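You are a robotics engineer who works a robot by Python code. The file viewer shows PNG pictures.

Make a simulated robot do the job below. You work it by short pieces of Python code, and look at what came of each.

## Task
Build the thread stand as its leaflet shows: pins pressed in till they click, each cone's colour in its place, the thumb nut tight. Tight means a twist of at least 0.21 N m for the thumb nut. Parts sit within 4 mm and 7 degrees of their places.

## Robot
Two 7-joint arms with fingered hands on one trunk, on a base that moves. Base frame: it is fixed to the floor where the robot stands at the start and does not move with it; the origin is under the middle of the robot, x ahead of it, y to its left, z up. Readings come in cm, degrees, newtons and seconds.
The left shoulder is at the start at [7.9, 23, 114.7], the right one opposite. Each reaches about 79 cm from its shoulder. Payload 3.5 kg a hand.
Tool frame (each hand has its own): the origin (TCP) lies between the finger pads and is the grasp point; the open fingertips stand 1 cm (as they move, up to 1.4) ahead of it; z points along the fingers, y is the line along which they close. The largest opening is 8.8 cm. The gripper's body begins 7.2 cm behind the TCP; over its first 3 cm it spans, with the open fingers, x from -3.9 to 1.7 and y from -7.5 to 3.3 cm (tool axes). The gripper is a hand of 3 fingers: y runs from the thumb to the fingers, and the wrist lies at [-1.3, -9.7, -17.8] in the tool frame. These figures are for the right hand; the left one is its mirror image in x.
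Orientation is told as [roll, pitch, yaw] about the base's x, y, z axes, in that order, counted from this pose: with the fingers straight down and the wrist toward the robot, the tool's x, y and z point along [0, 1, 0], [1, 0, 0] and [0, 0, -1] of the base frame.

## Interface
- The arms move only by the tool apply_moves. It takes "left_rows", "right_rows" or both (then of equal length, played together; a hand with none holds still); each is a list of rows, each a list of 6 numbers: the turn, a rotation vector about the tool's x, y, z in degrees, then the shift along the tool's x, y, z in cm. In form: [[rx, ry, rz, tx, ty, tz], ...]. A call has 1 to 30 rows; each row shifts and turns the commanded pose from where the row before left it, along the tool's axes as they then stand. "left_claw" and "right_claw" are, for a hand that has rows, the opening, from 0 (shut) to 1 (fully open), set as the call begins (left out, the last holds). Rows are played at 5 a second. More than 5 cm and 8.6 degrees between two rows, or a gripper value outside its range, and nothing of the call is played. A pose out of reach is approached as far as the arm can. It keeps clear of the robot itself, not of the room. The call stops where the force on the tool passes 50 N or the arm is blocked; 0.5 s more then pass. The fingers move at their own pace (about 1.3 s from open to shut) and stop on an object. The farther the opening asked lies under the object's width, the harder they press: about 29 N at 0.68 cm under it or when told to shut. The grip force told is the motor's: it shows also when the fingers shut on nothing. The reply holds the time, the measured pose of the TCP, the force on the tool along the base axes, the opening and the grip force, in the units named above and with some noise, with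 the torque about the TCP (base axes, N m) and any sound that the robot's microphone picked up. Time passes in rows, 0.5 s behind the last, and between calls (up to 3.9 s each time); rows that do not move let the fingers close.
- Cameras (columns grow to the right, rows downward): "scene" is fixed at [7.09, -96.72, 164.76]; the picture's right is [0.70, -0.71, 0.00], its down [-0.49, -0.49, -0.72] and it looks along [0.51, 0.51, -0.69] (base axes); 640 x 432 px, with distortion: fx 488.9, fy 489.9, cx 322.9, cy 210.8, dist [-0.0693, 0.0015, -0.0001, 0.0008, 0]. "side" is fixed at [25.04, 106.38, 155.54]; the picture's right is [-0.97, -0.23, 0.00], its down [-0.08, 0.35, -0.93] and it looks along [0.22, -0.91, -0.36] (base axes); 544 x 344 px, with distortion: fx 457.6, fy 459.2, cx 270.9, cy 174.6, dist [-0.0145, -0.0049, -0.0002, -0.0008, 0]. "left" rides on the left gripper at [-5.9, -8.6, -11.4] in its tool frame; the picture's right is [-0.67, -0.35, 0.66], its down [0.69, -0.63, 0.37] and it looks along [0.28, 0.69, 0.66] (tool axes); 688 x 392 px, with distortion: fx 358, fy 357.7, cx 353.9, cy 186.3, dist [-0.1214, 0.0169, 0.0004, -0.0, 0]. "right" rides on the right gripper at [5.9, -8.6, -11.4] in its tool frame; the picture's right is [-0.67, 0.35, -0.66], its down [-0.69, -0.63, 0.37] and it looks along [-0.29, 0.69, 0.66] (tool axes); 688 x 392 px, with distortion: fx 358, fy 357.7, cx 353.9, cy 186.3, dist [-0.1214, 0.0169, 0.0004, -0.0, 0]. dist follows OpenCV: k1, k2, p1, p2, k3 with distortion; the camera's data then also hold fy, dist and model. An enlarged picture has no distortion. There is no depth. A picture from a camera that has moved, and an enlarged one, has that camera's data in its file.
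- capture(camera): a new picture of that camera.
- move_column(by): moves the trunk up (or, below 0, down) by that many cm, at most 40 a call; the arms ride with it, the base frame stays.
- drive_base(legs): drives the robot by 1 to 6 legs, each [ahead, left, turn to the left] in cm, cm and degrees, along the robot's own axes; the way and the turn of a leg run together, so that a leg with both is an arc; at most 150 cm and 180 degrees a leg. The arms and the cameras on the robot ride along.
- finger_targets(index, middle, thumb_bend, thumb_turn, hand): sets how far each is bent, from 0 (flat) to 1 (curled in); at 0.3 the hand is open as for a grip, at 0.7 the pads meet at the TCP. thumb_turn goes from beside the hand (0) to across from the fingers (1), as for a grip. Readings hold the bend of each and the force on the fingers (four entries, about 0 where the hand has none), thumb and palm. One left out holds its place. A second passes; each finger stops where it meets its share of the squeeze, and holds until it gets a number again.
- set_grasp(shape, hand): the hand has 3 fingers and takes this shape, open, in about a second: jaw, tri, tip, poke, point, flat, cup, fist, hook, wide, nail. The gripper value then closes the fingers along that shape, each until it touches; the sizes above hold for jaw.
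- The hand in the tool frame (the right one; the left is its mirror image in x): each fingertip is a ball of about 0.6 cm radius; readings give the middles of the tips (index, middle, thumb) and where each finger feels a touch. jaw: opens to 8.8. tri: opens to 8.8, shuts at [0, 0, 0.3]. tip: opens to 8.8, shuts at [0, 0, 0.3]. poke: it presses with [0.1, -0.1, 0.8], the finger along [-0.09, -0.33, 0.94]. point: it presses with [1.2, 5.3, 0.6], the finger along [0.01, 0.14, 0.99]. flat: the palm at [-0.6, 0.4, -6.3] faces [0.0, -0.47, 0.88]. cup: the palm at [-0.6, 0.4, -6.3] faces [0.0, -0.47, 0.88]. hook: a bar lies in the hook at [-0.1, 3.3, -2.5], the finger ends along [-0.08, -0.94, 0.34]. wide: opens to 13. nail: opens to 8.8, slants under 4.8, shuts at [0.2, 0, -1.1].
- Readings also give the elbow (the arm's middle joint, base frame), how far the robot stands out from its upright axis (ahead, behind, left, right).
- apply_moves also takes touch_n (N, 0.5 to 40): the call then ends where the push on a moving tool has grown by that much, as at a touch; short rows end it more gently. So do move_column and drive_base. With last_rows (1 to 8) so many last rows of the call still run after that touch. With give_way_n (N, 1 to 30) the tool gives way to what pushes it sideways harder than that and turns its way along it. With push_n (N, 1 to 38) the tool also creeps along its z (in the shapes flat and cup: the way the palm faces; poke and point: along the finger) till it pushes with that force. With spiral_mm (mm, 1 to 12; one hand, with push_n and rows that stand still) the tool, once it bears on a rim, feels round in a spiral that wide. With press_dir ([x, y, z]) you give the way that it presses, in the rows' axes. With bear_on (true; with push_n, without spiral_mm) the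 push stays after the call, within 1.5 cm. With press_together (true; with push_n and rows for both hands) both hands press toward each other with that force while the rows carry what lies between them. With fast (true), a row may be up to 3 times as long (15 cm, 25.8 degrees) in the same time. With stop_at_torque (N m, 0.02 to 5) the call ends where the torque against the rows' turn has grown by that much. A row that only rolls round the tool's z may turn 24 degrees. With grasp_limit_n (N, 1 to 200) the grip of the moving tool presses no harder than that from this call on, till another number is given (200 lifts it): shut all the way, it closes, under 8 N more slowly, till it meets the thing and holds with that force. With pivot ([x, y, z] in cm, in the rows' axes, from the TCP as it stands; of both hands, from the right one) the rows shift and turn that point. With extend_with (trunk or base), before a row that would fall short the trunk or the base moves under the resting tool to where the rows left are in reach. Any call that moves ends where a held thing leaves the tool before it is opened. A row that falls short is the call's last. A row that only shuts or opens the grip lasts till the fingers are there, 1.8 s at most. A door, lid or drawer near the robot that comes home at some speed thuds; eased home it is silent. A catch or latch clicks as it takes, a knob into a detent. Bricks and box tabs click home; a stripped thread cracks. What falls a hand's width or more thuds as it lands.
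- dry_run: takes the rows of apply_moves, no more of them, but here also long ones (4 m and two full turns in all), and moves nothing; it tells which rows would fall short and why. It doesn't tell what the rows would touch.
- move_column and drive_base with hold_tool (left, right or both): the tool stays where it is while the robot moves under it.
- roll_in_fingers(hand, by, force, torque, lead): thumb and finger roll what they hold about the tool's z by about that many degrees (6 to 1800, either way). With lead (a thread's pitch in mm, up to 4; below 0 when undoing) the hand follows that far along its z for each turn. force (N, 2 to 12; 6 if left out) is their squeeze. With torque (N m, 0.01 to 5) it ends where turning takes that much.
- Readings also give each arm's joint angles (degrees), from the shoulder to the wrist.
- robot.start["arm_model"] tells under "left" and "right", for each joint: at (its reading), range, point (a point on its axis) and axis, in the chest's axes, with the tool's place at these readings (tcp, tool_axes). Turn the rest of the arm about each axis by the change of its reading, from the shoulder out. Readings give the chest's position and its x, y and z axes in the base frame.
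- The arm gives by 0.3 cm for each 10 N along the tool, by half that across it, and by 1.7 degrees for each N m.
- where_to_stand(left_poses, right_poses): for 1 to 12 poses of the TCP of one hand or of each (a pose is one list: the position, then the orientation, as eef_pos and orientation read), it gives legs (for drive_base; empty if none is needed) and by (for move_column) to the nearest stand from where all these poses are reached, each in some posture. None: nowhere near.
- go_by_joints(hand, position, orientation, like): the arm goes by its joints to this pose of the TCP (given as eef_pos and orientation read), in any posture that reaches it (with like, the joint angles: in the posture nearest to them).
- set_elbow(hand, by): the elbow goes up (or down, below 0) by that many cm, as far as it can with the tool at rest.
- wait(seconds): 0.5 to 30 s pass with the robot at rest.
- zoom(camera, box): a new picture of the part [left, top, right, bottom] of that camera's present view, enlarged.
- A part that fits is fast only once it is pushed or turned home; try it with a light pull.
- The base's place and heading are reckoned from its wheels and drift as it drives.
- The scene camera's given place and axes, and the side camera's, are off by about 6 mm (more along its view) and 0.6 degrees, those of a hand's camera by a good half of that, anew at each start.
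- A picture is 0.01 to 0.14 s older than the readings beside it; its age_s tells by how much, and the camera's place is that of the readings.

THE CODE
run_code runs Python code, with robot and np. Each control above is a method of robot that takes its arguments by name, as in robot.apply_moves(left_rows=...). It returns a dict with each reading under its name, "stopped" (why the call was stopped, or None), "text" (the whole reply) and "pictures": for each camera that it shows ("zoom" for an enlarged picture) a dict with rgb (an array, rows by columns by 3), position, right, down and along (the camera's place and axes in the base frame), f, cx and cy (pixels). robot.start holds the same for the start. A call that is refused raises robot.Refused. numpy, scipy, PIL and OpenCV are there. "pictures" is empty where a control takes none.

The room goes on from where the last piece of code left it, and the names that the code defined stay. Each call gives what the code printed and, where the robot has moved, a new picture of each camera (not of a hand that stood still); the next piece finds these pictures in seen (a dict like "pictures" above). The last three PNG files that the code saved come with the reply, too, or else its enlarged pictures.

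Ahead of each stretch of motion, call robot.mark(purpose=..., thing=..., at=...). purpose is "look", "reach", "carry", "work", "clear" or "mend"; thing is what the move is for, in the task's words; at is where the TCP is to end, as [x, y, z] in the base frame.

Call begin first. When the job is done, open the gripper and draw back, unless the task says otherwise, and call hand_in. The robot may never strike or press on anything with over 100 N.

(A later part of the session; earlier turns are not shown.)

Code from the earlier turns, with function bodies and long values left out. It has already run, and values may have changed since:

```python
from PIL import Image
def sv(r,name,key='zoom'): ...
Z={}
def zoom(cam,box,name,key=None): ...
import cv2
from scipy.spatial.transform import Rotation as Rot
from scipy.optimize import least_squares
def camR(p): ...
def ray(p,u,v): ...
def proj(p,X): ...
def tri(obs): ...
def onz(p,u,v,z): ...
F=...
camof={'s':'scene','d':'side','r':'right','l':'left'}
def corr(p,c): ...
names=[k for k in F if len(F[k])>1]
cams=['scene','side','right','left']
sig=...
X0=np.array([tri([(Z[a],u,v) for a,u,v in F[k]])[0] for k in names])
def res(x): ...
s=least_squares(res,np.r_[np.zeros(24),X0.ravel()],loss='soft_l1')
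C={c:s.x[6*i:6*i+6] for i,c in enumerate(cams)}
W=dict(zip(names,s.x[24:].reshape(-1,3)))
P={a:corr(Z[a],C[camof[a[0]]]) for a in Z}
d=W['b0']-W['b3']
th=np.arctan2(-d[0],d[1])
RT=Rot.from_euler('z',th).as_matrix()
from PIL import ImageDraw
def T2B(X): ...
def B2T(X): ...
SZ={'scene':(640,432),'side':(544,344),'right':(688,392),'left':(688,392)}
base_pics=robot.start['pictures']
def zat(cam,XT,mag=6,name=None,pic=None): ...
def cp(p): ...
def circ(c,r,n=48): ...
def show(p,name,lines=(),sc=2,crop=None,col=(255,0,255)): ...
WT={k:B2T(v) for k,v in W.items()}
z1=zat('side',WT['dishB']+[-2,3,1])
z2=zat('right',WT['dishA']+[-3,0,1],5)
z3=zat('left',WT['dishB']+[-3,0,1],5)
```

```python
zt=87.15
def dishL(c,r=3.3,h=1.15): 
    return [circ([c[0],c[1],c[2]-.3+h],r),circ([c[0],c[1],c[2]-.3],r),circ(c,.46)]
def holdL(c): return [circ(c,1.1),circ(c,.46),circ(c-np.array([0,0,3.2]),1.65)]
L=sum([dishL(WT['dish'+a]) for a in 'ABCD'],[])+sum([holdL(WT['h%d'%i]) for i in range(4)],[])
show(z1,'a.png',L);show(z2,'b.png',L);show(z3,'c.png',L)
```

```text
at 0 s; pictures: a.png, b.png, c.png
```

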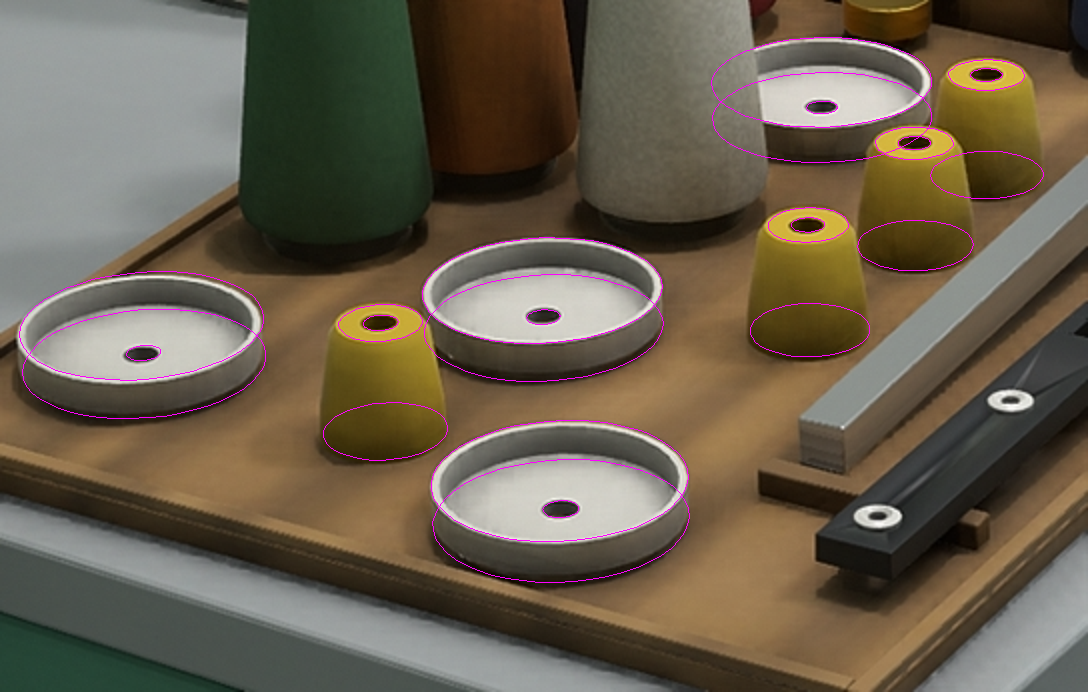

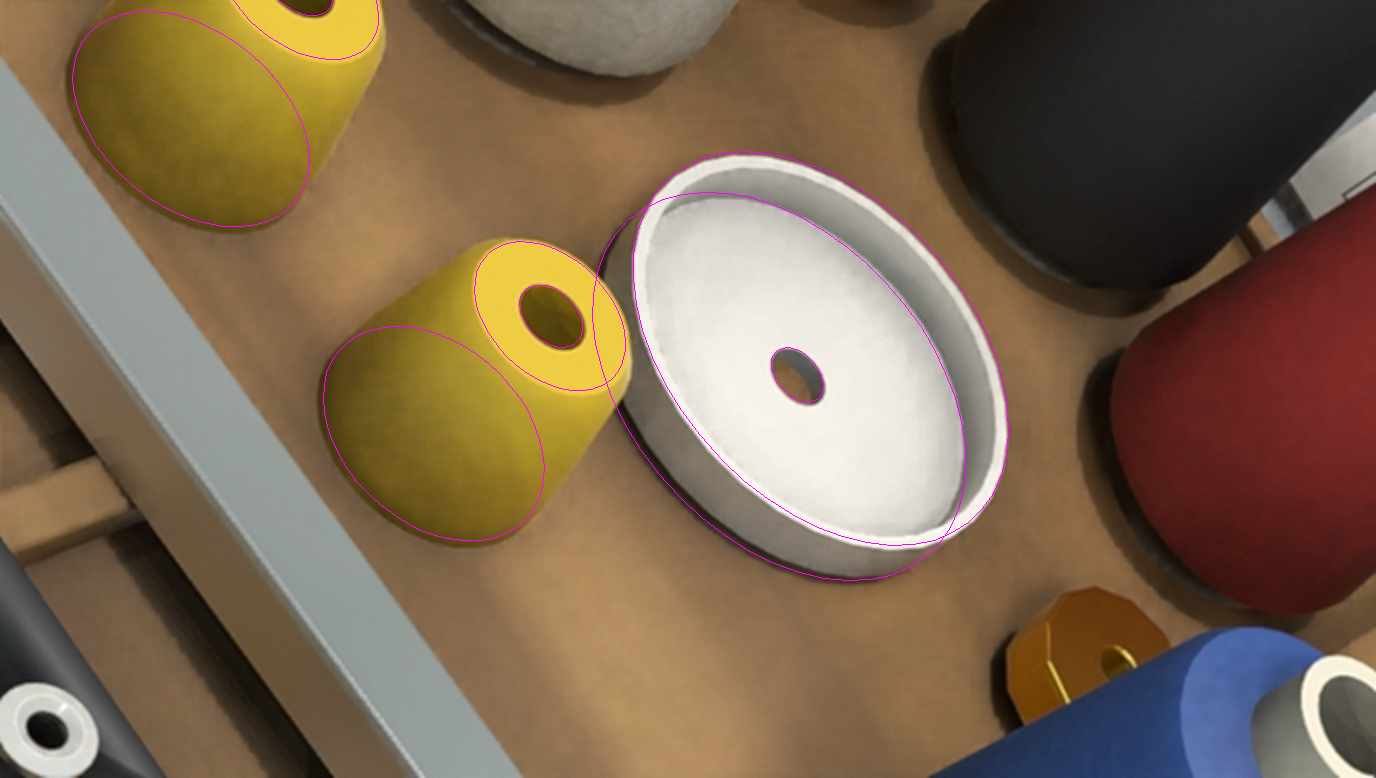

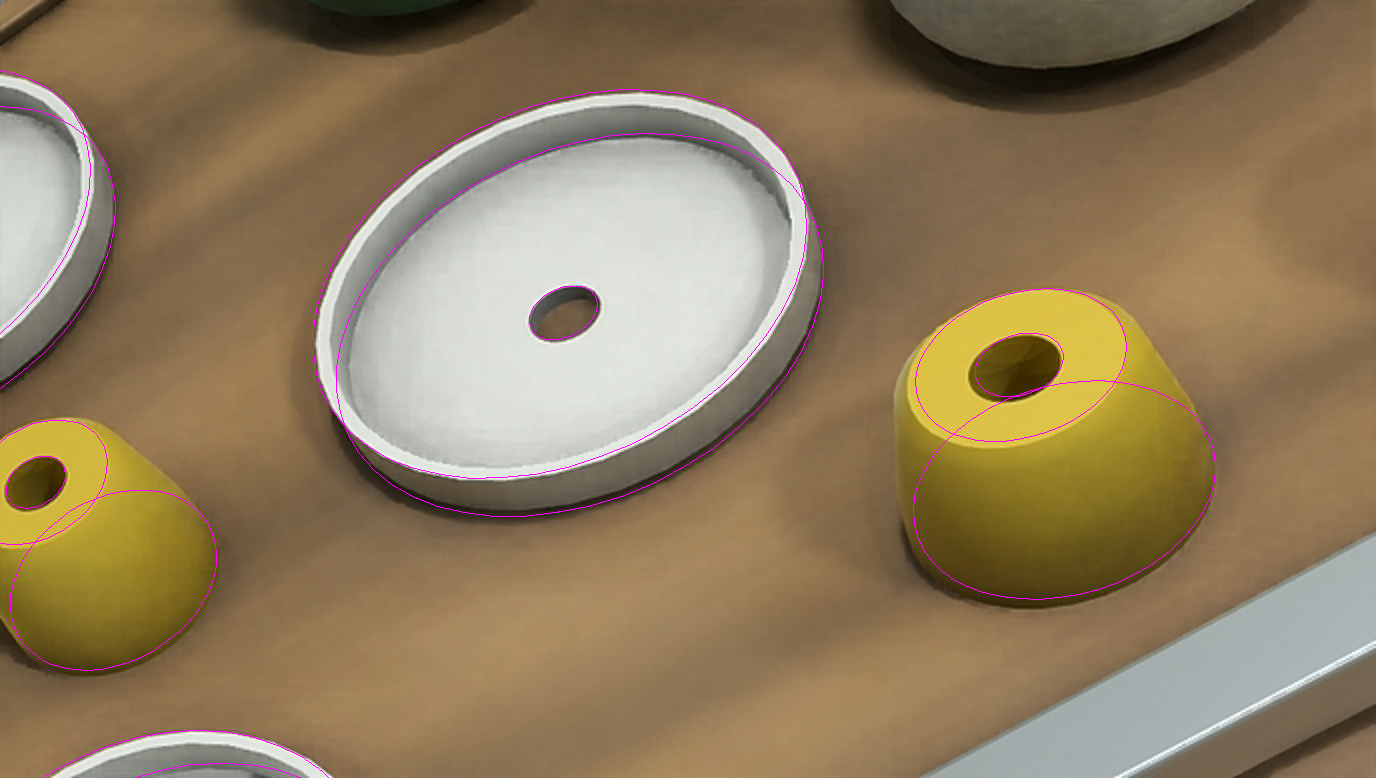

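```python
def box(u0,u1,v0,v1,z0,z1):
    P=lambda z:np.array([[u0,v0,z],[u1,v0,z],[u1,v1,z],[u0,v1,z],[u0,v0,z]])
    return [P(z0),P(z1)]+[np.array([a,b]) for a,b in zip(P(z0)[:4],P(z1)[:4])]
def coneL(c): 
    c=np.array(c); return [circ(c,.85),circ(c,.55),circ(c-[0,0,1.0],1.9),circ(c-[0,0,10.3],2.7),circ(c-[0,0,11.3],2.1)]
def pinL(c):
    c=np.array(c); return [c,circ(c-[0,0,1.2],.4),circ([c[0],c[1],89.4],.4)]
L=sum([coneL(WT[a]) for a in ['blue','red','white','black']],[])+sum([pinL(WT['pin%d'%i]) for i in range(4)],[])+[circ(WT['nut'],1.25),circ(WT['nut']-[0,0,1.2],1.25)]
z4=zat('scene',[73,-31,94],5); show(z4,'a.png',L)
Lb=box(65.1,75.1,-71.8,-39.8,86.5,88.5)+box(69,71.2,-56.9,-54.7,88.5,91.5)+box(69.5,70.7,-56.4,-55.2,91.5,91.5)+[circ(WT['b%d'%i],.42) for i in range(4)]
z5=zat('scene',[70,-56,88],3); show(z5,'b.png',Lb)
z6=zat('side',[70,-35,92],6); show(z6,'c.png',L+Lb)
```

```text
at 0 s; pictures: a.png, b.png, c.png
```

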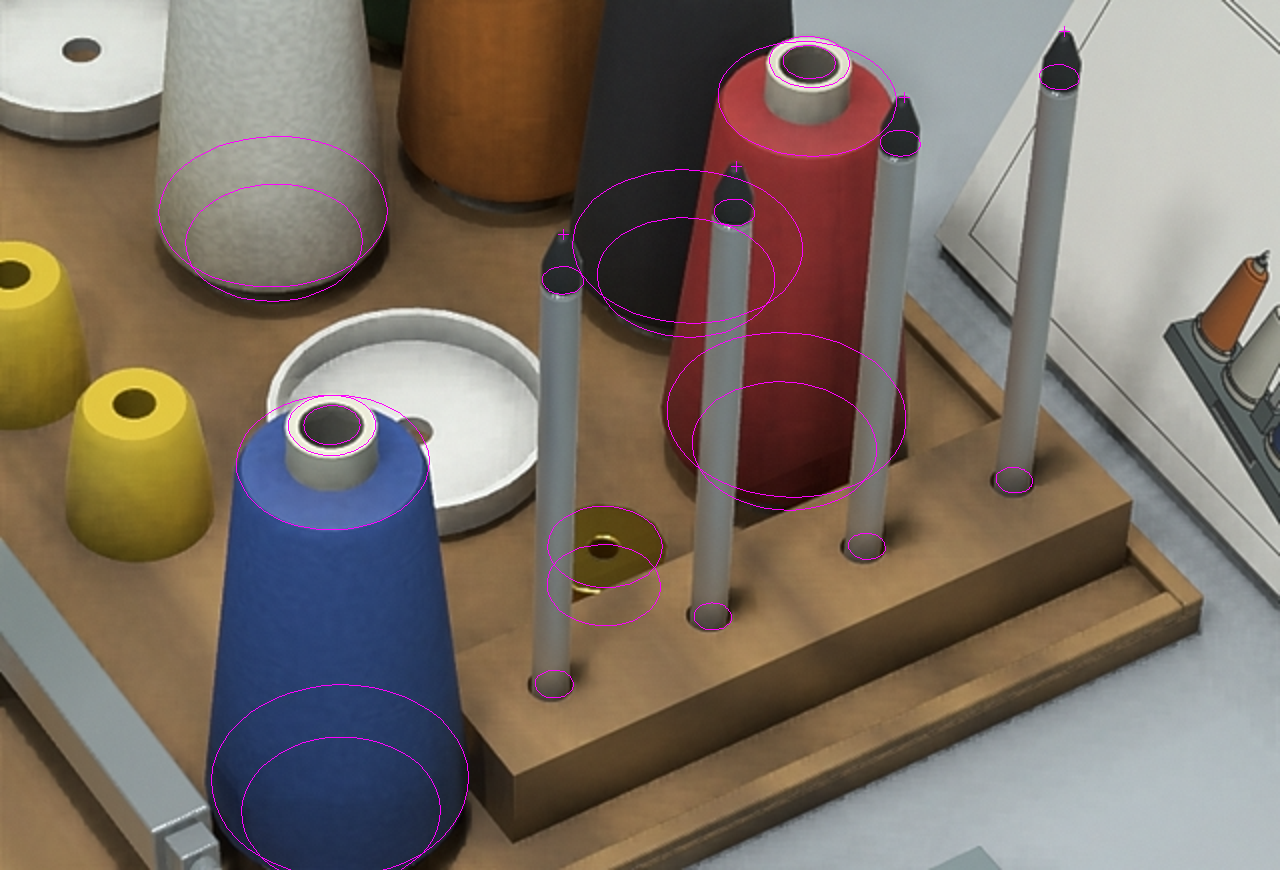

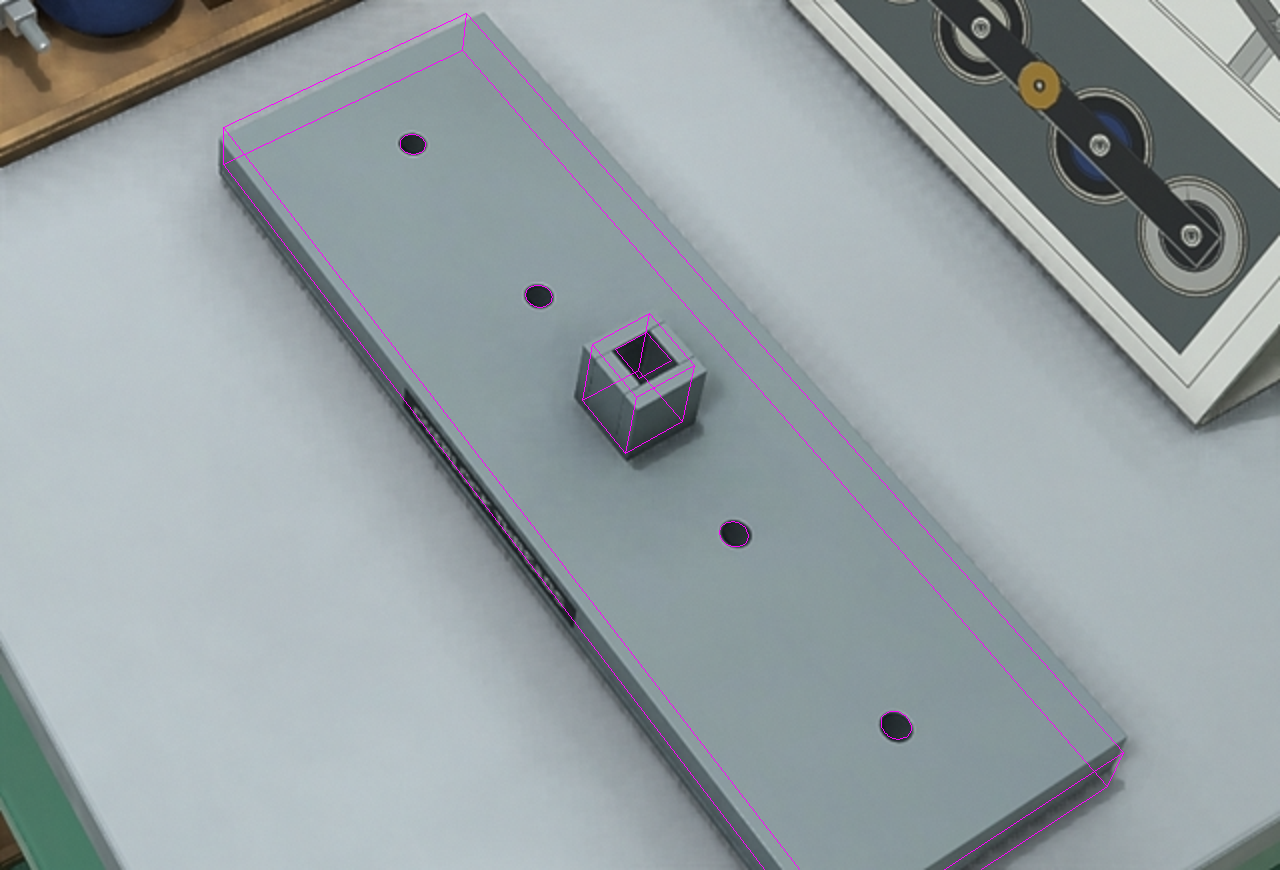

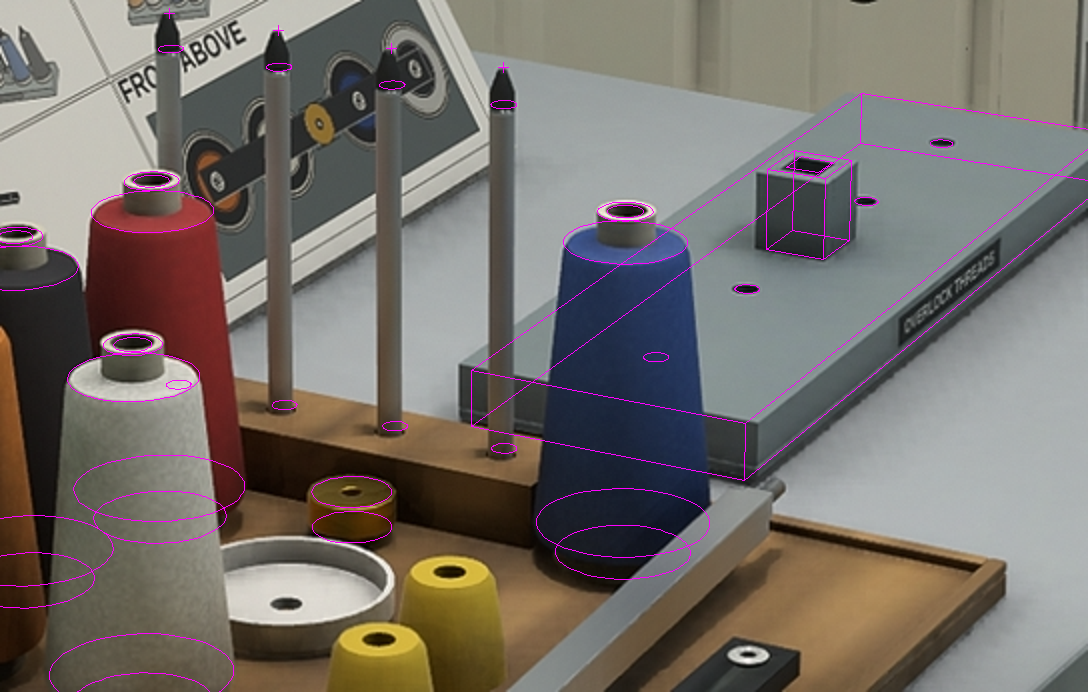

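```python
RE=B2T(robot.start['right_eef_pos']); LE=B2T(robot.start['left_eef_pos']); print(RE,LE)
za=zat('scene',RE+[-6,0,8],3); show(za,'a.png')
zb=zat('side',LE+[-4,0,8],3.5); show(zb,'b.png')
zc=zat('scene',[61,-31,89],6); show(zc,'c.png',box(60.85,62.05,-31.8,-2.2,88.1,89.3))
S=corr(base_pics['scene'],C['scene']); D=corr(base_pics['side'],C['side'])
print('leaf topleft',[ (B2T(X),e) for X,e in [tri([(S,439,84),(D,251,103)])]], [(B2T(X),e) for X,e in [tri([(S,439,84),(D,192,123)])]],[(B2T(X),e) for X,e in [tri([(S,601,196),(D,251,103)])]])
for uv in [(497,325),(380,213),(612,324),(200,185),(372,113),(563,287)]: print(uv,B2T(onz(S,*uv,86.5)))
for uv in [(276,291),(398,232),(305,136),(205,165)]: print('tray',uv,B2T(onz(S,*uv,87.3)))
```

```text
[ 44.33 -34.37 112.05] [ 46.8    6.12 119.75]
leaf topleft [(array([ 86.33, -37.5 , 121.36]), array([2.22, 2.22]))] [(array([102.04, -23.1 , 112.85]), array([0.37, 0.37]))] [(array([101.13, -64.63, 112.7 ]), array([0.25, 0.25]))]
(497, 325) [ 86.33 -64.33  86.5 ]
(380, 213) [ 85.12 -28.15  86.5 ]
(612, 324) [105.47 -75.96  86.5 ]
(200, 185) [52.78  2.8  86.5 ]
(372, 113) [108.06   7.88  86.5 ]
(563, 287) [104.43 -64.9   86.5 ]
tray (276, 291) [ 54.12 -36.42  87.3 ]
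tray (398, 232) [ 84.46 -35.77  87.3 ]
tray (305, 136) [84.75  6.68 87.3 ]
tray (205, 165) [56.46  8.7  87.3 ]
at 0 s; pictures: a.png, b.png, c.png
```

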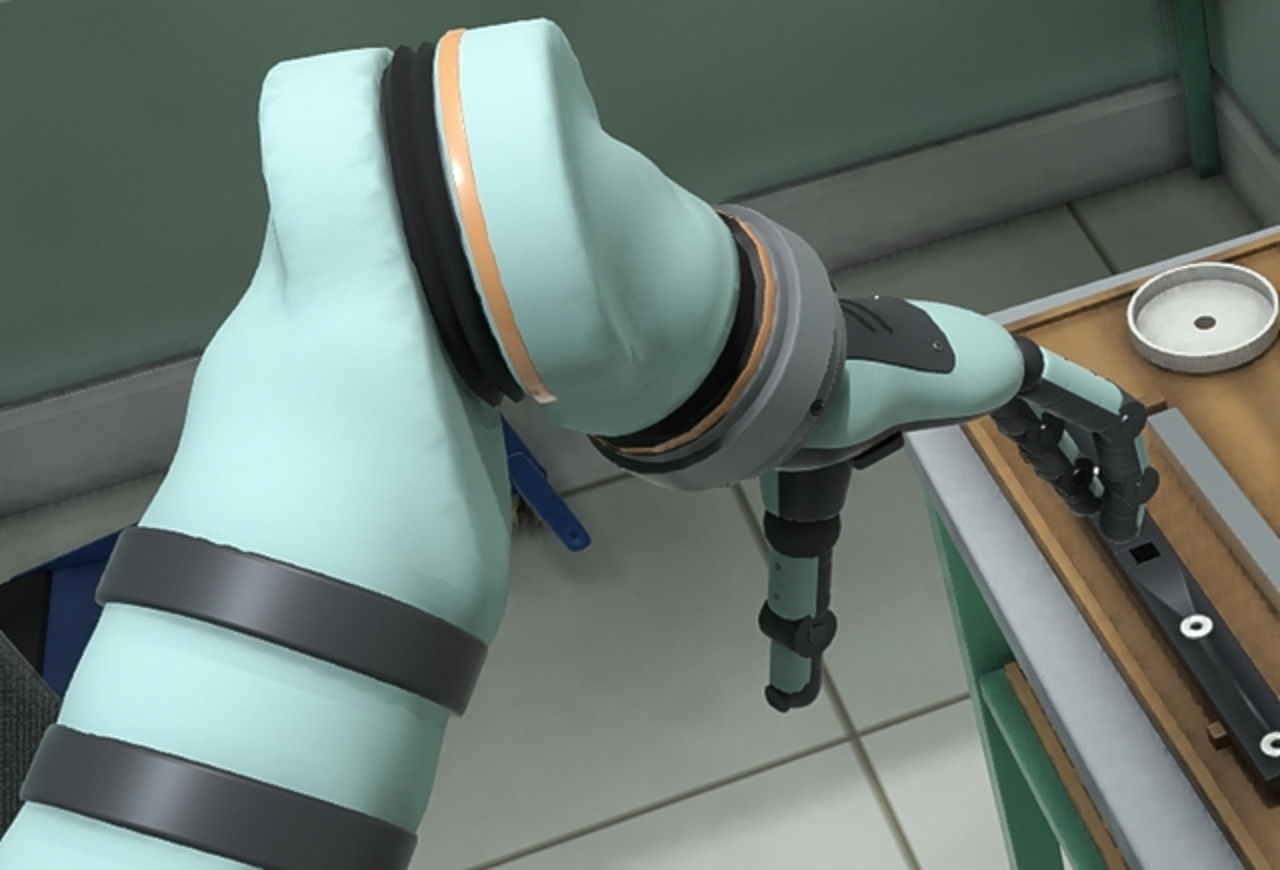

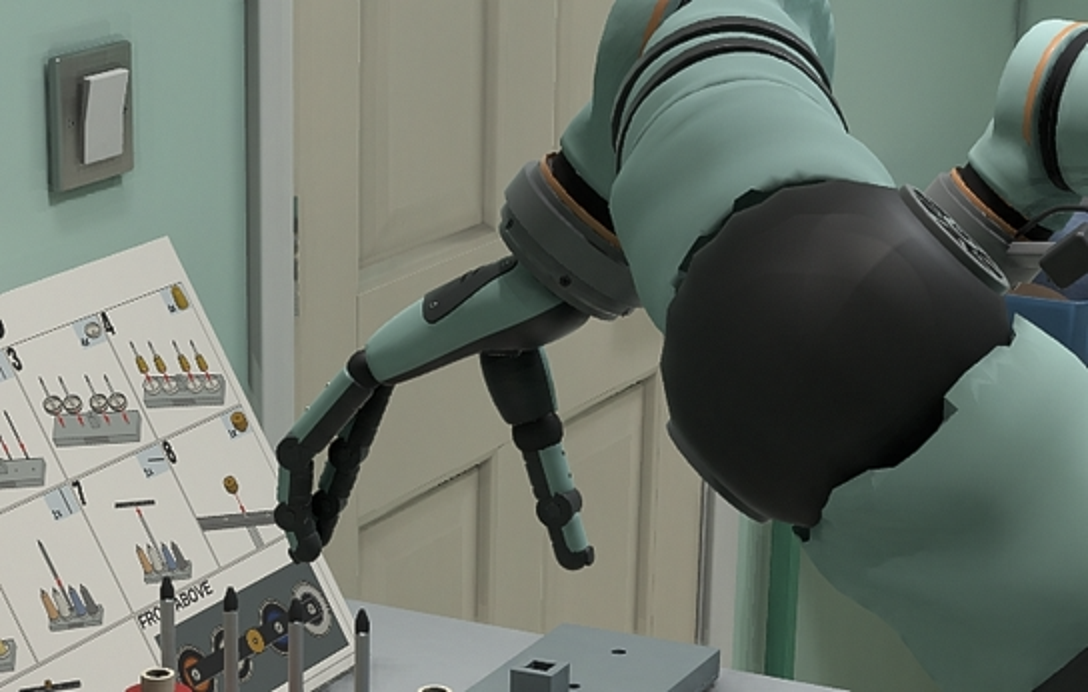

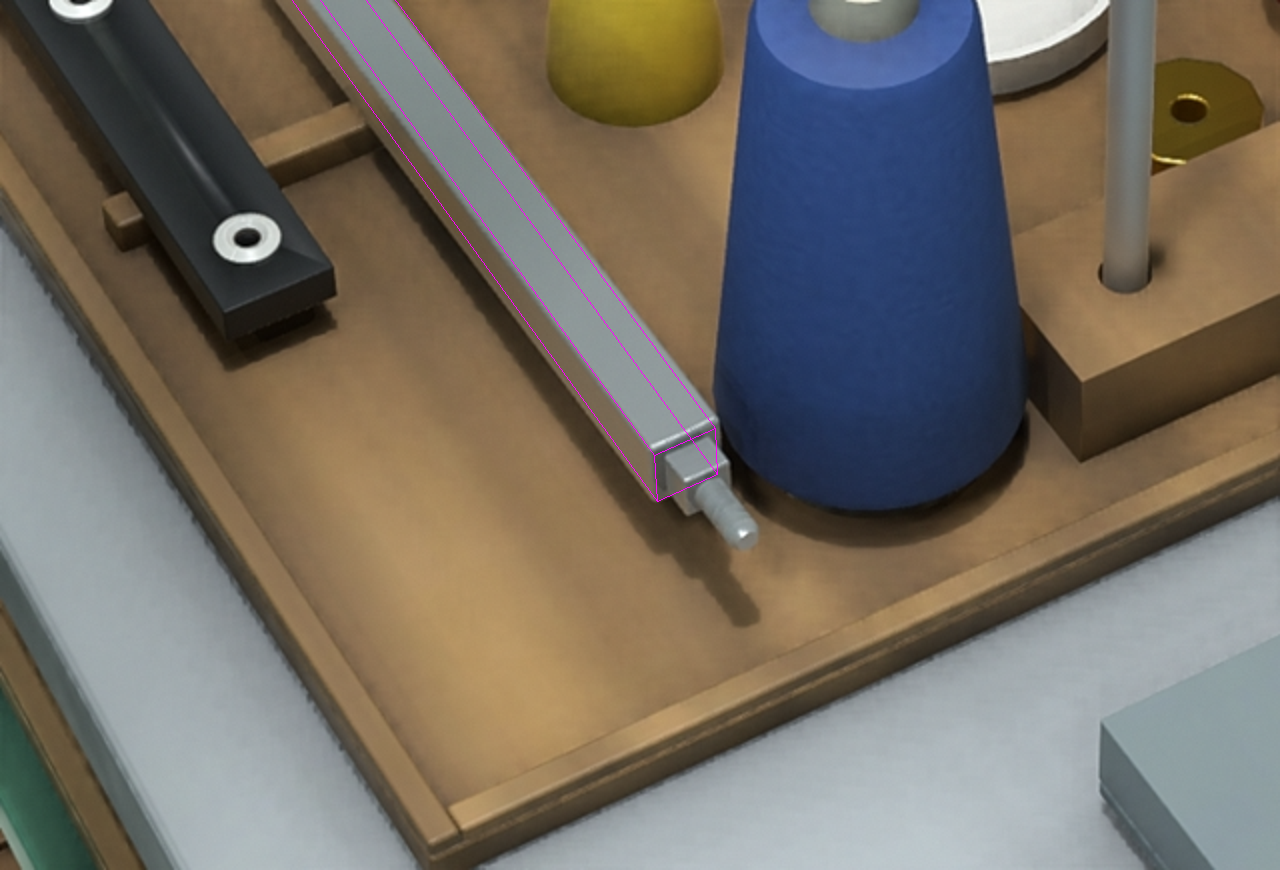

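```python
AM=robot.start['arm_model']
R0=np.array([[0,1,0],[1,0,0],[0,0,-1.]]).T
def ori2R(o): return Rot.from_euler('xyz',o,degrees=True).as_matrix()@R0
def R2ori(R): return Rot.from_matrix(R@R0.T).as_euler('xyz',degrees=True)
def rv(ax,deg): return Rot.from_rotvec(np.radians(deg)*np.array(ax,float)).as_matrix()
def fk(h,q,pts=False):
    m=AM[h]; R=np.eye(3); t=np.zeros(3); P=[]
    for i in range(7):
        a=np.array(m['axis'][i]); a=a/np.linalg.norm(a); p=np.array(m['point'][i]); P.append(R@p+t)
        Ri=rv(a,q[i]-m['at'][i]); t=t+R@(p-Ri@p); R=R@Ri
    o=(R@np.array(m['tcp'])+t, R@np.array(m['tool_axes']).T)
    return o+(np.array(P),) if pts else o
CH0=np.array(robot.start['chest position'])-[-.1,-.14,0]; CR0=np.array(robot.start['chest axes']).T
def ik(h,p,R,q0,wq=0.004):
    lo,hi=np.array(AM[h]['range']).T; mid=(lo+hi)/2
    def f(q):
        a,b=fk(h,q); return np.r_[a-p,np.degrees(Rot.from_matrix(b.T@R).as_rotvec())*.3,wq*(q-q0)*.3,0.05*((q-mid)/(hi-lo)*2)**4]
    s=least_squares(f,np.clip(q0,lo+1,hi-1),bounds=(lo,hi),max_nfev=60)
    return s.x,np.linalg.norm(s.fun[:6]),np.min(np.minimum(s.x-lo,hi-s.x))
def RT_(yaw,tilt=0,pitch=0):   # tool axes in the table frame; tilt>0: hand leans to its -x side
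    return rv([0,0,1],yaw)@R0@rv([0,1,0],tilt)@rv([1,0,0],pitch)
print('up in tool at tilt 20',RT_(0,20).T@[0,0,1])
qR=np.array(robot.start['right_joint angles']); qL=np.array(robot.start['left_joint angles'])
print(CR0@fk('right',qR)[0]+robot.start['chest position'])
def test(h,stand,poses,q0,dz=0):
    out=[]
    for n,p,R in poses:
        Rs=rv([0,0,1],stand[2]); pc=CR0.T@(Rs.T@(np.array(p)-[stand[0],stand[1],0])-CH0-[0,0,dz]); Rc=CR0.T@Rs.T@R
        q,e,m=ik(h,pc,Rc,q0); P=fk(h,q,True)[2]; el=Rs@(CR0@P[3]+CH0+[0,0,dz])+[stand[0],stand[1],0]
        out.append((n,q,e,m,el))
    return out
sg=1 if (RT_(0,20).T@[0,0,1])[0]>0 else -1
poses=[('pin3',[82,-32.4,108],RT_(0)),('b3',[70,-68,105],RT_(-20)),('dishD',[80.6,.6,88.5],RT_(40,20*sg)),('dishC',[66,2.7,88.5],RT_(30,20*sg)),
('dishA',[72.4,-22.5,88.5],RT_(35,20*sg)),('d_b0',[70,-43.7,89.5],RT_(-35,20*sg)),('d_b2',[70,-61,89.5],RT_(-35,20*sg)),('d_b2h',[70,-61,105],RT_(-35,20*sg)),('orange',[79.6,-15,96],RT_(20)),('bar',[57.3,-10.9,88.5],RT_(0)),('barP',[70,-55.8,122],RT_(0)),('nut',[73.6,-28.8,88],RT_(0))]
for st in [(20,-20,0),(20,-14,0),(24,-18,0)]:
    print(st)
    for o in test('right',st,poses,qR): print('  ',o[0],o[1].round(),round(o[2],2),round(o[3]),o[4].round())
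r=robot.where_to_stand(right_poses=[list(T2B(p))+list(R2ori(RT@R)) for n,p,R in poses]); print(r['text'])
```

```text
up in tool at tilt 20 [ 0.34  0.   -0.94]
[ 33.53 -44.42 112.28]
(20, -20, 0)
   pin3 [-66. 147.  90.  97.  93. -59.  79.] 6.4 0 [ 46. -61. 124.]
   b3 [-45. 114.  57.  97. 105. -68.  62.] 0.0 21 [ 32. -71. 123.]
   dishD [-66. 147.  70. 117. 164.   8. -35.] 31.03 0 [ 46. -62. 123.]
   dishC [-66. 147.  69. 129. 164.  16. -32.] 27.71 0 [ 46. -62. 123.]
   dishA [-66. 147.  63. 114.  65. -11.  73.] 10.22 0 [ 46. -62. 123.]
   d_b0 [-66. 143.  58. 120.  60. -63. 155.] 0.0 0 [ 45. -63. 123.]
   d_b2 [ 13.  64.   5. 115.  70. -86.  92.] 0.0 29 [ 32. -71.  99.]
   d_b2h [-43. 112.  57. 110.  97. -64.  96.] 0.0 23 [ 31. -71. 122.]
   orange [-66. 147.  77. 113.  60. -29.  88.] 17.05 0 [ 46. -61. 123.]
   bar [-66. 147.  75. 139.  57. -46. 128.] 17.84 0 [ 46. -62. 123.]
   barP [-37. 127.  77.  86. 132. -94.  54.] 0.0 20 [ 36. -67. 128.]
   nut [-66. 147.  65. 117.  59. -42. 110.] 9.07 0 [ 46. -62. 123.]
(20, -14, 0)
   pin3 [-66. 147.  89.  90.  99. -65.  71.] 3.49 0 [ 46. -55. 124.]
   b3 [-45. 113.  54.  87. 110. -65.  47.] 0.0 21 [ 32. -65. 123.]
   dishD [-66. 147.  68. 115. 164.   7. -36.] 26.46 0 [ 46. -56. 123.]
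   dishC [-66. 147.  67. 128. 164.  15. -33.] 22.69 0 [ 46. -56. 123.]
   dishA [-66. 147.  60. 109.  98.  -9.  38.] 6.51 0 [ 46. -56. 123.]
   d_b0 [-66. 134.  55. 119.  56. -54. 145.] 0.0 0 [ 41. -61. 122.]
   d_b2 [-63. 119.  43. 101.  67. -27. 102.] 0.0 3 [ 34. -65. 122.]
   d_b2h [-41. 108.  53. 101. 102. -61.  81.] 0.0 25 [ 30. -66. 121.]
   orange [-66. 147.  75. 110.  66. -30.  81.] 12.86 0 [ 46. -56. 123.]
   bar [-66. 147.  73. 140.  59. -52. 129.] 13.35 0 [ 46. -56. 123.]
   barP [-38. 124.  76.  79. 133. -94.  44.] 0.0 23 [ 35. -62. 127.]
   nut [-66. 147.  62. 114.  61. -43. 106.] 5.45 0 [ 46. -56. 123.]
(24, -18, 0)
   pin3 [-64. 147.  90.  99.  99. -69.  82.] 3.4 0 [ 50. -59. 125.]
   b3 [-38. 104.  55. 103. 104. -75.  61.] 0.0 28 [ 32. -71. 120.]
   dishD [-66. 147.  69. 119. 164.   9. -36.] 27.77 0 [ 50. -60. 123.]
   dishC [-66. 147.  68. 132. 164.  17. -33.] 25.13 0 [ 50. -60. 123.]
   dishA [-66. 147.  62. 117.  65. -12.  73.] 7.05 0 [ 50. -60. 123.]
   d_b0 [-66. 136.  57. 129.  56. -66. 157.] 0.0 0 [ 46. -64. 123.]
   d_b2 [  5.  54.  19. 120.  72. -95.  85.] 0.0 24 [ 32. -67.  94.]
   d_b2h [-36. 101.  55. 116.  98. -71.  93.] 0.0 28 [ 31. -71. 119.]
   orange [-66. 147.  77. 116.  63. -33.  88.] 13.83 0 [ 50. -59. 123.]
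   bar [-66. 147.  75. 144.  58. -51. 132.] 16.14 0 [ 50. -60. 123.]
   barP [-33. 119.  77.  93. 133. -99.  57.] 0.0 28 [ 37. -67. 126.]
   nut [-66. 147.  65. 121.  60. -48. 114.] 6.36 0 [ 50. -60. 123.]
legs: [[15.0, -15.0, 0.0]]
by: 0.0
at 0 s; pictures: scene, side
```

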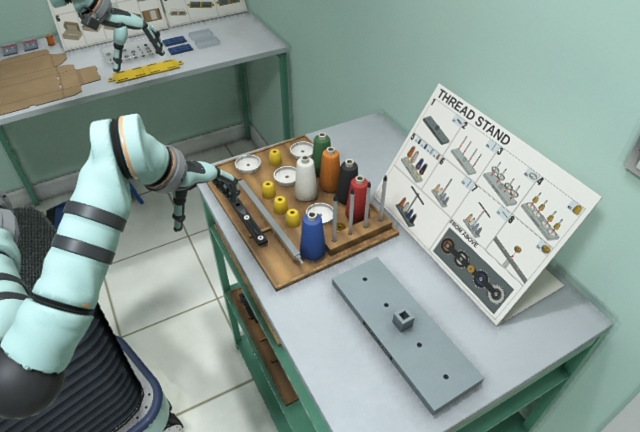

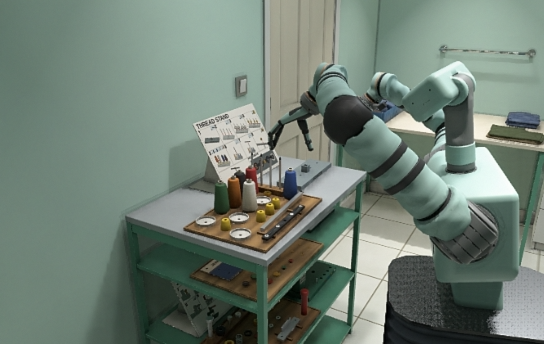

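```python
qG=np.array([90,35,-45,90,110,-90,90.])
for st in [(20,-20,0),(20,-14,0),(22,-12,-8),(18.4,-10.6,14.9)]:
    print(st)
    for o in test('right',st,poses,qG): print('  ',o[0],o[1].round(),round(o[2],2),round(o[3]),o[4].round())
# the base's footprint as the fixed cameras see it
zs=zoom('side',[370,220,544,344],'a.png','d_base'); zoom('scene',[0,190,260,432],'b.png','s_rb')
```

```text
(20, -20, 0)
   pin3 [  95.   49.  -55.   87.   96. -106.   88.] 0.0 57 [ 56. -55. 117.]
   b3 [  32.   81.    8.  102.   99. -110.   71.] 0.0 42 [ 36. -72. 109.]
   dishD [ 97.  -9. -53.  11. 102. -55.  10.] 0.38 9 [ 54. -27. 109.]
   dishC [ 82.   7. -66.  80.  66. -71.  87.] 0.0 30 [ 56. -37. 103.]
   dishA [ 62.  42. -47.  99.  86. -71.  51.] 0.0 45 [ 52. -57. 100.]
   d_b0 [  46.   68.  -41.  128.   67. -102.  137.] 0.0 16 [ 43. -68. 104.]
   d_b2 [ 48. 101. -57. 117.  62. -49. 112.] 0.0 27 [ 34. -73. 117.]
   d_b2h [  29.   73.   13.  114.   97. -112.  102.] 0.0 30 [ 37. -72. 105.]
   orange [ 90.  27. -62.  80.  79. -89.  78.] 0.0 50 [ 58. -45. 110.]
   bar [ 102.   16.  -88.  113.   92. -117.  160.] 0.0 12 [ 58. -38. 113.]
   barP [  93.   89.  -39.   95.  128. -117.   70.] 0.0 36 [ 41. -69. 122.]
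   nut [  72.   45.  -62.  109.   71. -102.  108.] 0.0 35 [ 54. -57. 105.]
(20, -14, 0)
   pin3 [  90.   57.  -51.   89.   97. -104.   81.] 0.0 55 [ 54. -53. 116.]
   b3 [  31.   77.   15.   92.   97. -111.   58.] 0.0 52 [ 36. -66. 107.]
   dishD [ 85.   8. -53.  44.  92. -62.  27.] 0.0 31 [ 57. -31. 105.]
   dishC [ 76.  17. -63.  93.  66. -75.  87.] 0.0 40 [ 56. -37. 101.]
   dishA [ 56.  48. -40. 102.  92. -73.  44.] 0.0 42 [ 49. -55. 100.]
   d_b0 [ 39.  78. -35. 126.  65. -86. 127.] 0.0 18 [ 39. -65. 107.]
   d_b2 [ 12.  56.  17. 107.  73. -89.  76.] 0.0 37 [ 31. -63.  95.]
   d_b2h [  27.   68.   22.  106.   96. -115.   90.] 0.0 38 [ 36. -65. 103.]
   orange [ 85.  36. -58.  88.  80. -89.  75.] 0.0 56 [ 57. -44. 109.]
   bar [  97.   26.  -87.  125.   90. -120.  161.] 0.0 11 [ 59. -38. 112.]
   barP [  87.   93.  -35.   88.  128. -115.   58.] 0.0 36 [ 39. -64. 122.]
   nut [ 66.  55. -57. 113.  70. -96. 100.] 0.0 31 [ 51. -56. 105.]
(22, -12, -8)
   pin3 [  93.   49.  -52.   86.   96. -102.   77.] 0.0 58 [ 53. -52. 116.]
   b3 [ 51.  88. -21.  88. 101. -89.  52.] 0.0 56 [ 33. -66. 114.]
   dishD [ 88.  -0. -53.  39.  95. -62.  22.] 0.0 23 [ 56. -29. 106.]
   dishC [ 78.  11. -65.  92.  67. -74.  84.] 0.0 34 [ 55. -36. 101.]
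   dishA [ 60.  41. -43.  98.  93. -74.  40.] 0.0 46 [ 48. -53.  99.]
   d_b0 [ 45.  69. -38. 123.  65. -88. 120.] 0.0 21 [ 37. -64. 104.]
   d_b2 [ 24.  76. -12. 103.  76. -67.  79.] 0.0 41 [ 30. -66. 104.]
   d_b2h [ 39.  87.  -9. 102.  99. -84.  83.] 0.0 42 [ 31. -66. 112.]
   orange [ 88.  29. -60.  86.  80. -87.  71.] 0.0 52 [ 56. -44. 109.]
   bar [  96.   22.  -86.  125.   88. -120.  157.] 0.0 15 [ 57. -39. 111.]
   barP [  91.   82.  -35.   84.  126. -117.   56.] 0.0 38 [ 39. -63. 121.]
   nut [ 70.  48. -60. 110.  70. -95.  95.] 0.0 34 [ 49. -55. 104.]
(18.4, -10.6, 14.9)
   pin3 [  73.   84.  -38.  100.  102. -101.   79.] 0.0 44 [ 53. -53. 116.]
   b3 [  18.   65.   57.   88.   91. -135.   50.] 0.0 29 [ 43. -57. 101.]
   dishD [ 70.  36. -47.  74.  88. -66.  42.] 0.0 59 [ 61. -34. 102.]
   dishC [ 63.  39. -54. 112.  66. -82.  93.] 0.0 32 [ 59. -37. 100.]
   dishA [ 28.  60. -11. 111.  96. -77.  41.] 0.0 33 [ 48. -53.  98.]
   d_b0 [ 62. 116. -83. 131.  48. -50. 138.] 0.0 13 [ 40. -59. 122.]
   d_b2 [  7. 128. -56. 105. 122.   7.  40.] 0.01 19 [ 40. -56. 128.]
   d_b2h [  13.   59.   58.  103.   99. -135.   83.] 0.0 29 [ 42. -57.  98.]
   orange [ 71.  62. -49. 105.  83. -91.  79.] 0.0 39 [ 59. -45. 109.]
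   bar [  95.   49.  -93.  141.   91. -121.  172.] 0.02 0 [ 62. -35. 115.]
   barP [  34.   91.   36.   84.  134. -149.   70.] 0.0 15 [ 45. -58. 115.]
   nut [ 51.  83. -50. 124.  69. -83. 101.] 0.0 20 [ 51. -55. 111.]
at 0 s; pictures: a.png, b.png
```

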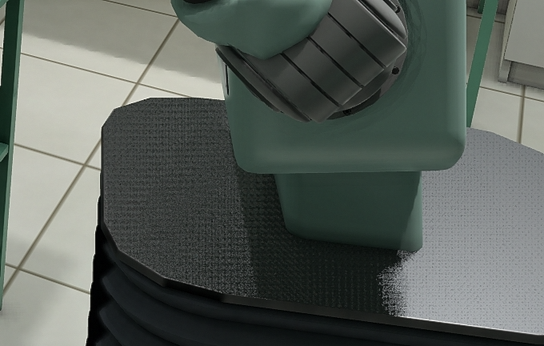

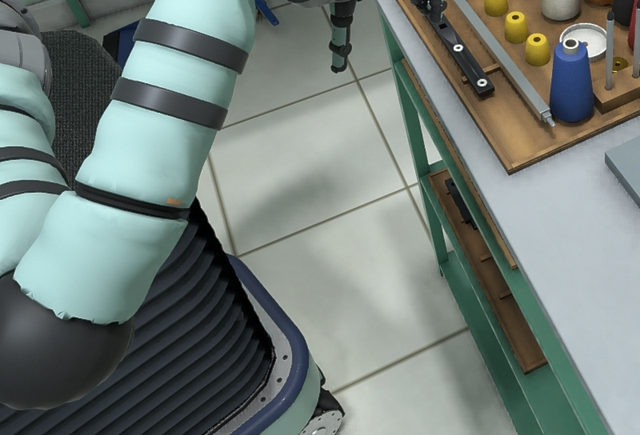

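```python
def seg(a,b,ra,rb,n=5): 
    t=np.linspace(0,1,n)[:,None]; return np.c_[np.array(a)*(1-t)+np.array(b)*t,ra*(1-t)+rb*t]
AX=np.array([0,.602,.799]); AN=np.array([0,.799,-.602])
def handS(gap=8.8,tz=None):
    k=(8.8-gap)/8.8; y=gap/2+.6; tz=0.25+1.6*k*(1-k) if tz is None else tz
    S=[]
    th=[(0.2,-2.8,-7.4),(0.1,-3.7+1.4*k,-4.6),(0,-4.5+3.0*k,-1.8+tz-.2),(0,-y,tz)]
    S+=[seg(th[0],th[1],1.25,1.0),seg(th[1],th[2],.85,.8),seg(th[2],th[3],.75,.6,4)]
    for x0,x1 in [(1.0,.5),(-1.5,-.9)]:
        f=[(x0,2.7,-6.7),(x0*.7+x1*.3,5.3-2.3*k,-3.6+.9*k),(x0*.3+x1*.7,5.45-3.5*k,-1.3+tz-.2+.5*k),(x1,y,tz)]
        S+=[seg(f[0],f[1],.85,.85),seg(f[1],f[2],.8,.75),seg(f[2],f[3],.7,.6,4)]
    for xa,xb in [(.8,.3),(-.3,-1.2),(-1.5,-2.6)]:
        S+=[seg((xa,2,-7.3),(xb,-4,-10.3),.95,1.5,7)]
    W0=np.array([-1.3,-9.7,-17.8])
    for d,r in [(7.0,3.0),(5.8,3.0)]:
        for a in np.linspace(0,2*np.pi,12,endpoint=False):
            S.append(np.r_[W0+AX*d+r*(np.cos(a)*AN+np.sin(a)*np.array([1,0,0])),.9][None])
    S+=[np.r_[W0+AX*2.5,3.8][None],np.r_[W0,4.6][None],np.array([[5.9,-8.6,-11.4,1.6],[5.4,-9.6,-12.4,1.8]])]
    return np.vstack(S)
def drawS(p,S,pos,R,name,mir=False,sc=2):
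    im=show(p,None,sc=sc); d=ImageDraw.Draw(im); S=S.copy()
    if mir: S[:,0]*=-1
    X=S[:,:3]@R.T+pos; q=cp(p); uv=proj(q,X)*sc; dep=(X-q['position'])@q['along']
    for (u,v),r in zip(uv,S[:,3]*q['f']/dep*sc): d.ellipse([u-r,v-r,u+r,v+r],outline=(255,0,255))
    im.save(name)
st=robot.start
drawS(za,handS(),np.array(st['right_eef_pos']),ori2R(st['right_orientation']),'a.png')
drawS(zb,handS(),np.array(st['left_eef_pos']),ori2R(st['left_orientation']),'b.png',True)
zd=zat('side',RE+[-4,0,8],6); drawS(zd,handS(),np.array(st['right_eef_pos']),ori2R(st['right_orientation']),'c.png')
q=corr(Z['s_rb'],C['scene']); print([onz(q,330,380,z) for z in (15,20,25)],[onz(q,245,262,z) for z in (15,20,25)])
S_=corr(base_pics['scene'],C['scene']); print([B2T(onz(S_,*uv,86.5)) for uv in [(231,245),(330,428),(290,355)]])
```

```text
[array([ 22.77, -15.88,  15.  ]), array([ 22.26, -18.59,  20.  ]), array([ 21.74, -21.3 ,  25.  ])] [array([24.31, 17.26, 15.  ]), array([23.74, 13.44, 20.  ]), array([23.17,  9.62, 25.  ])]
[array([ 51.53, -19.79,  86.5 ]), array([ 49.39, -64.61,  86.5 ]), array([ 50.07, -49.79,  86.5 ])]
at 0 s; pictures: a.png, b.png, c.png
```

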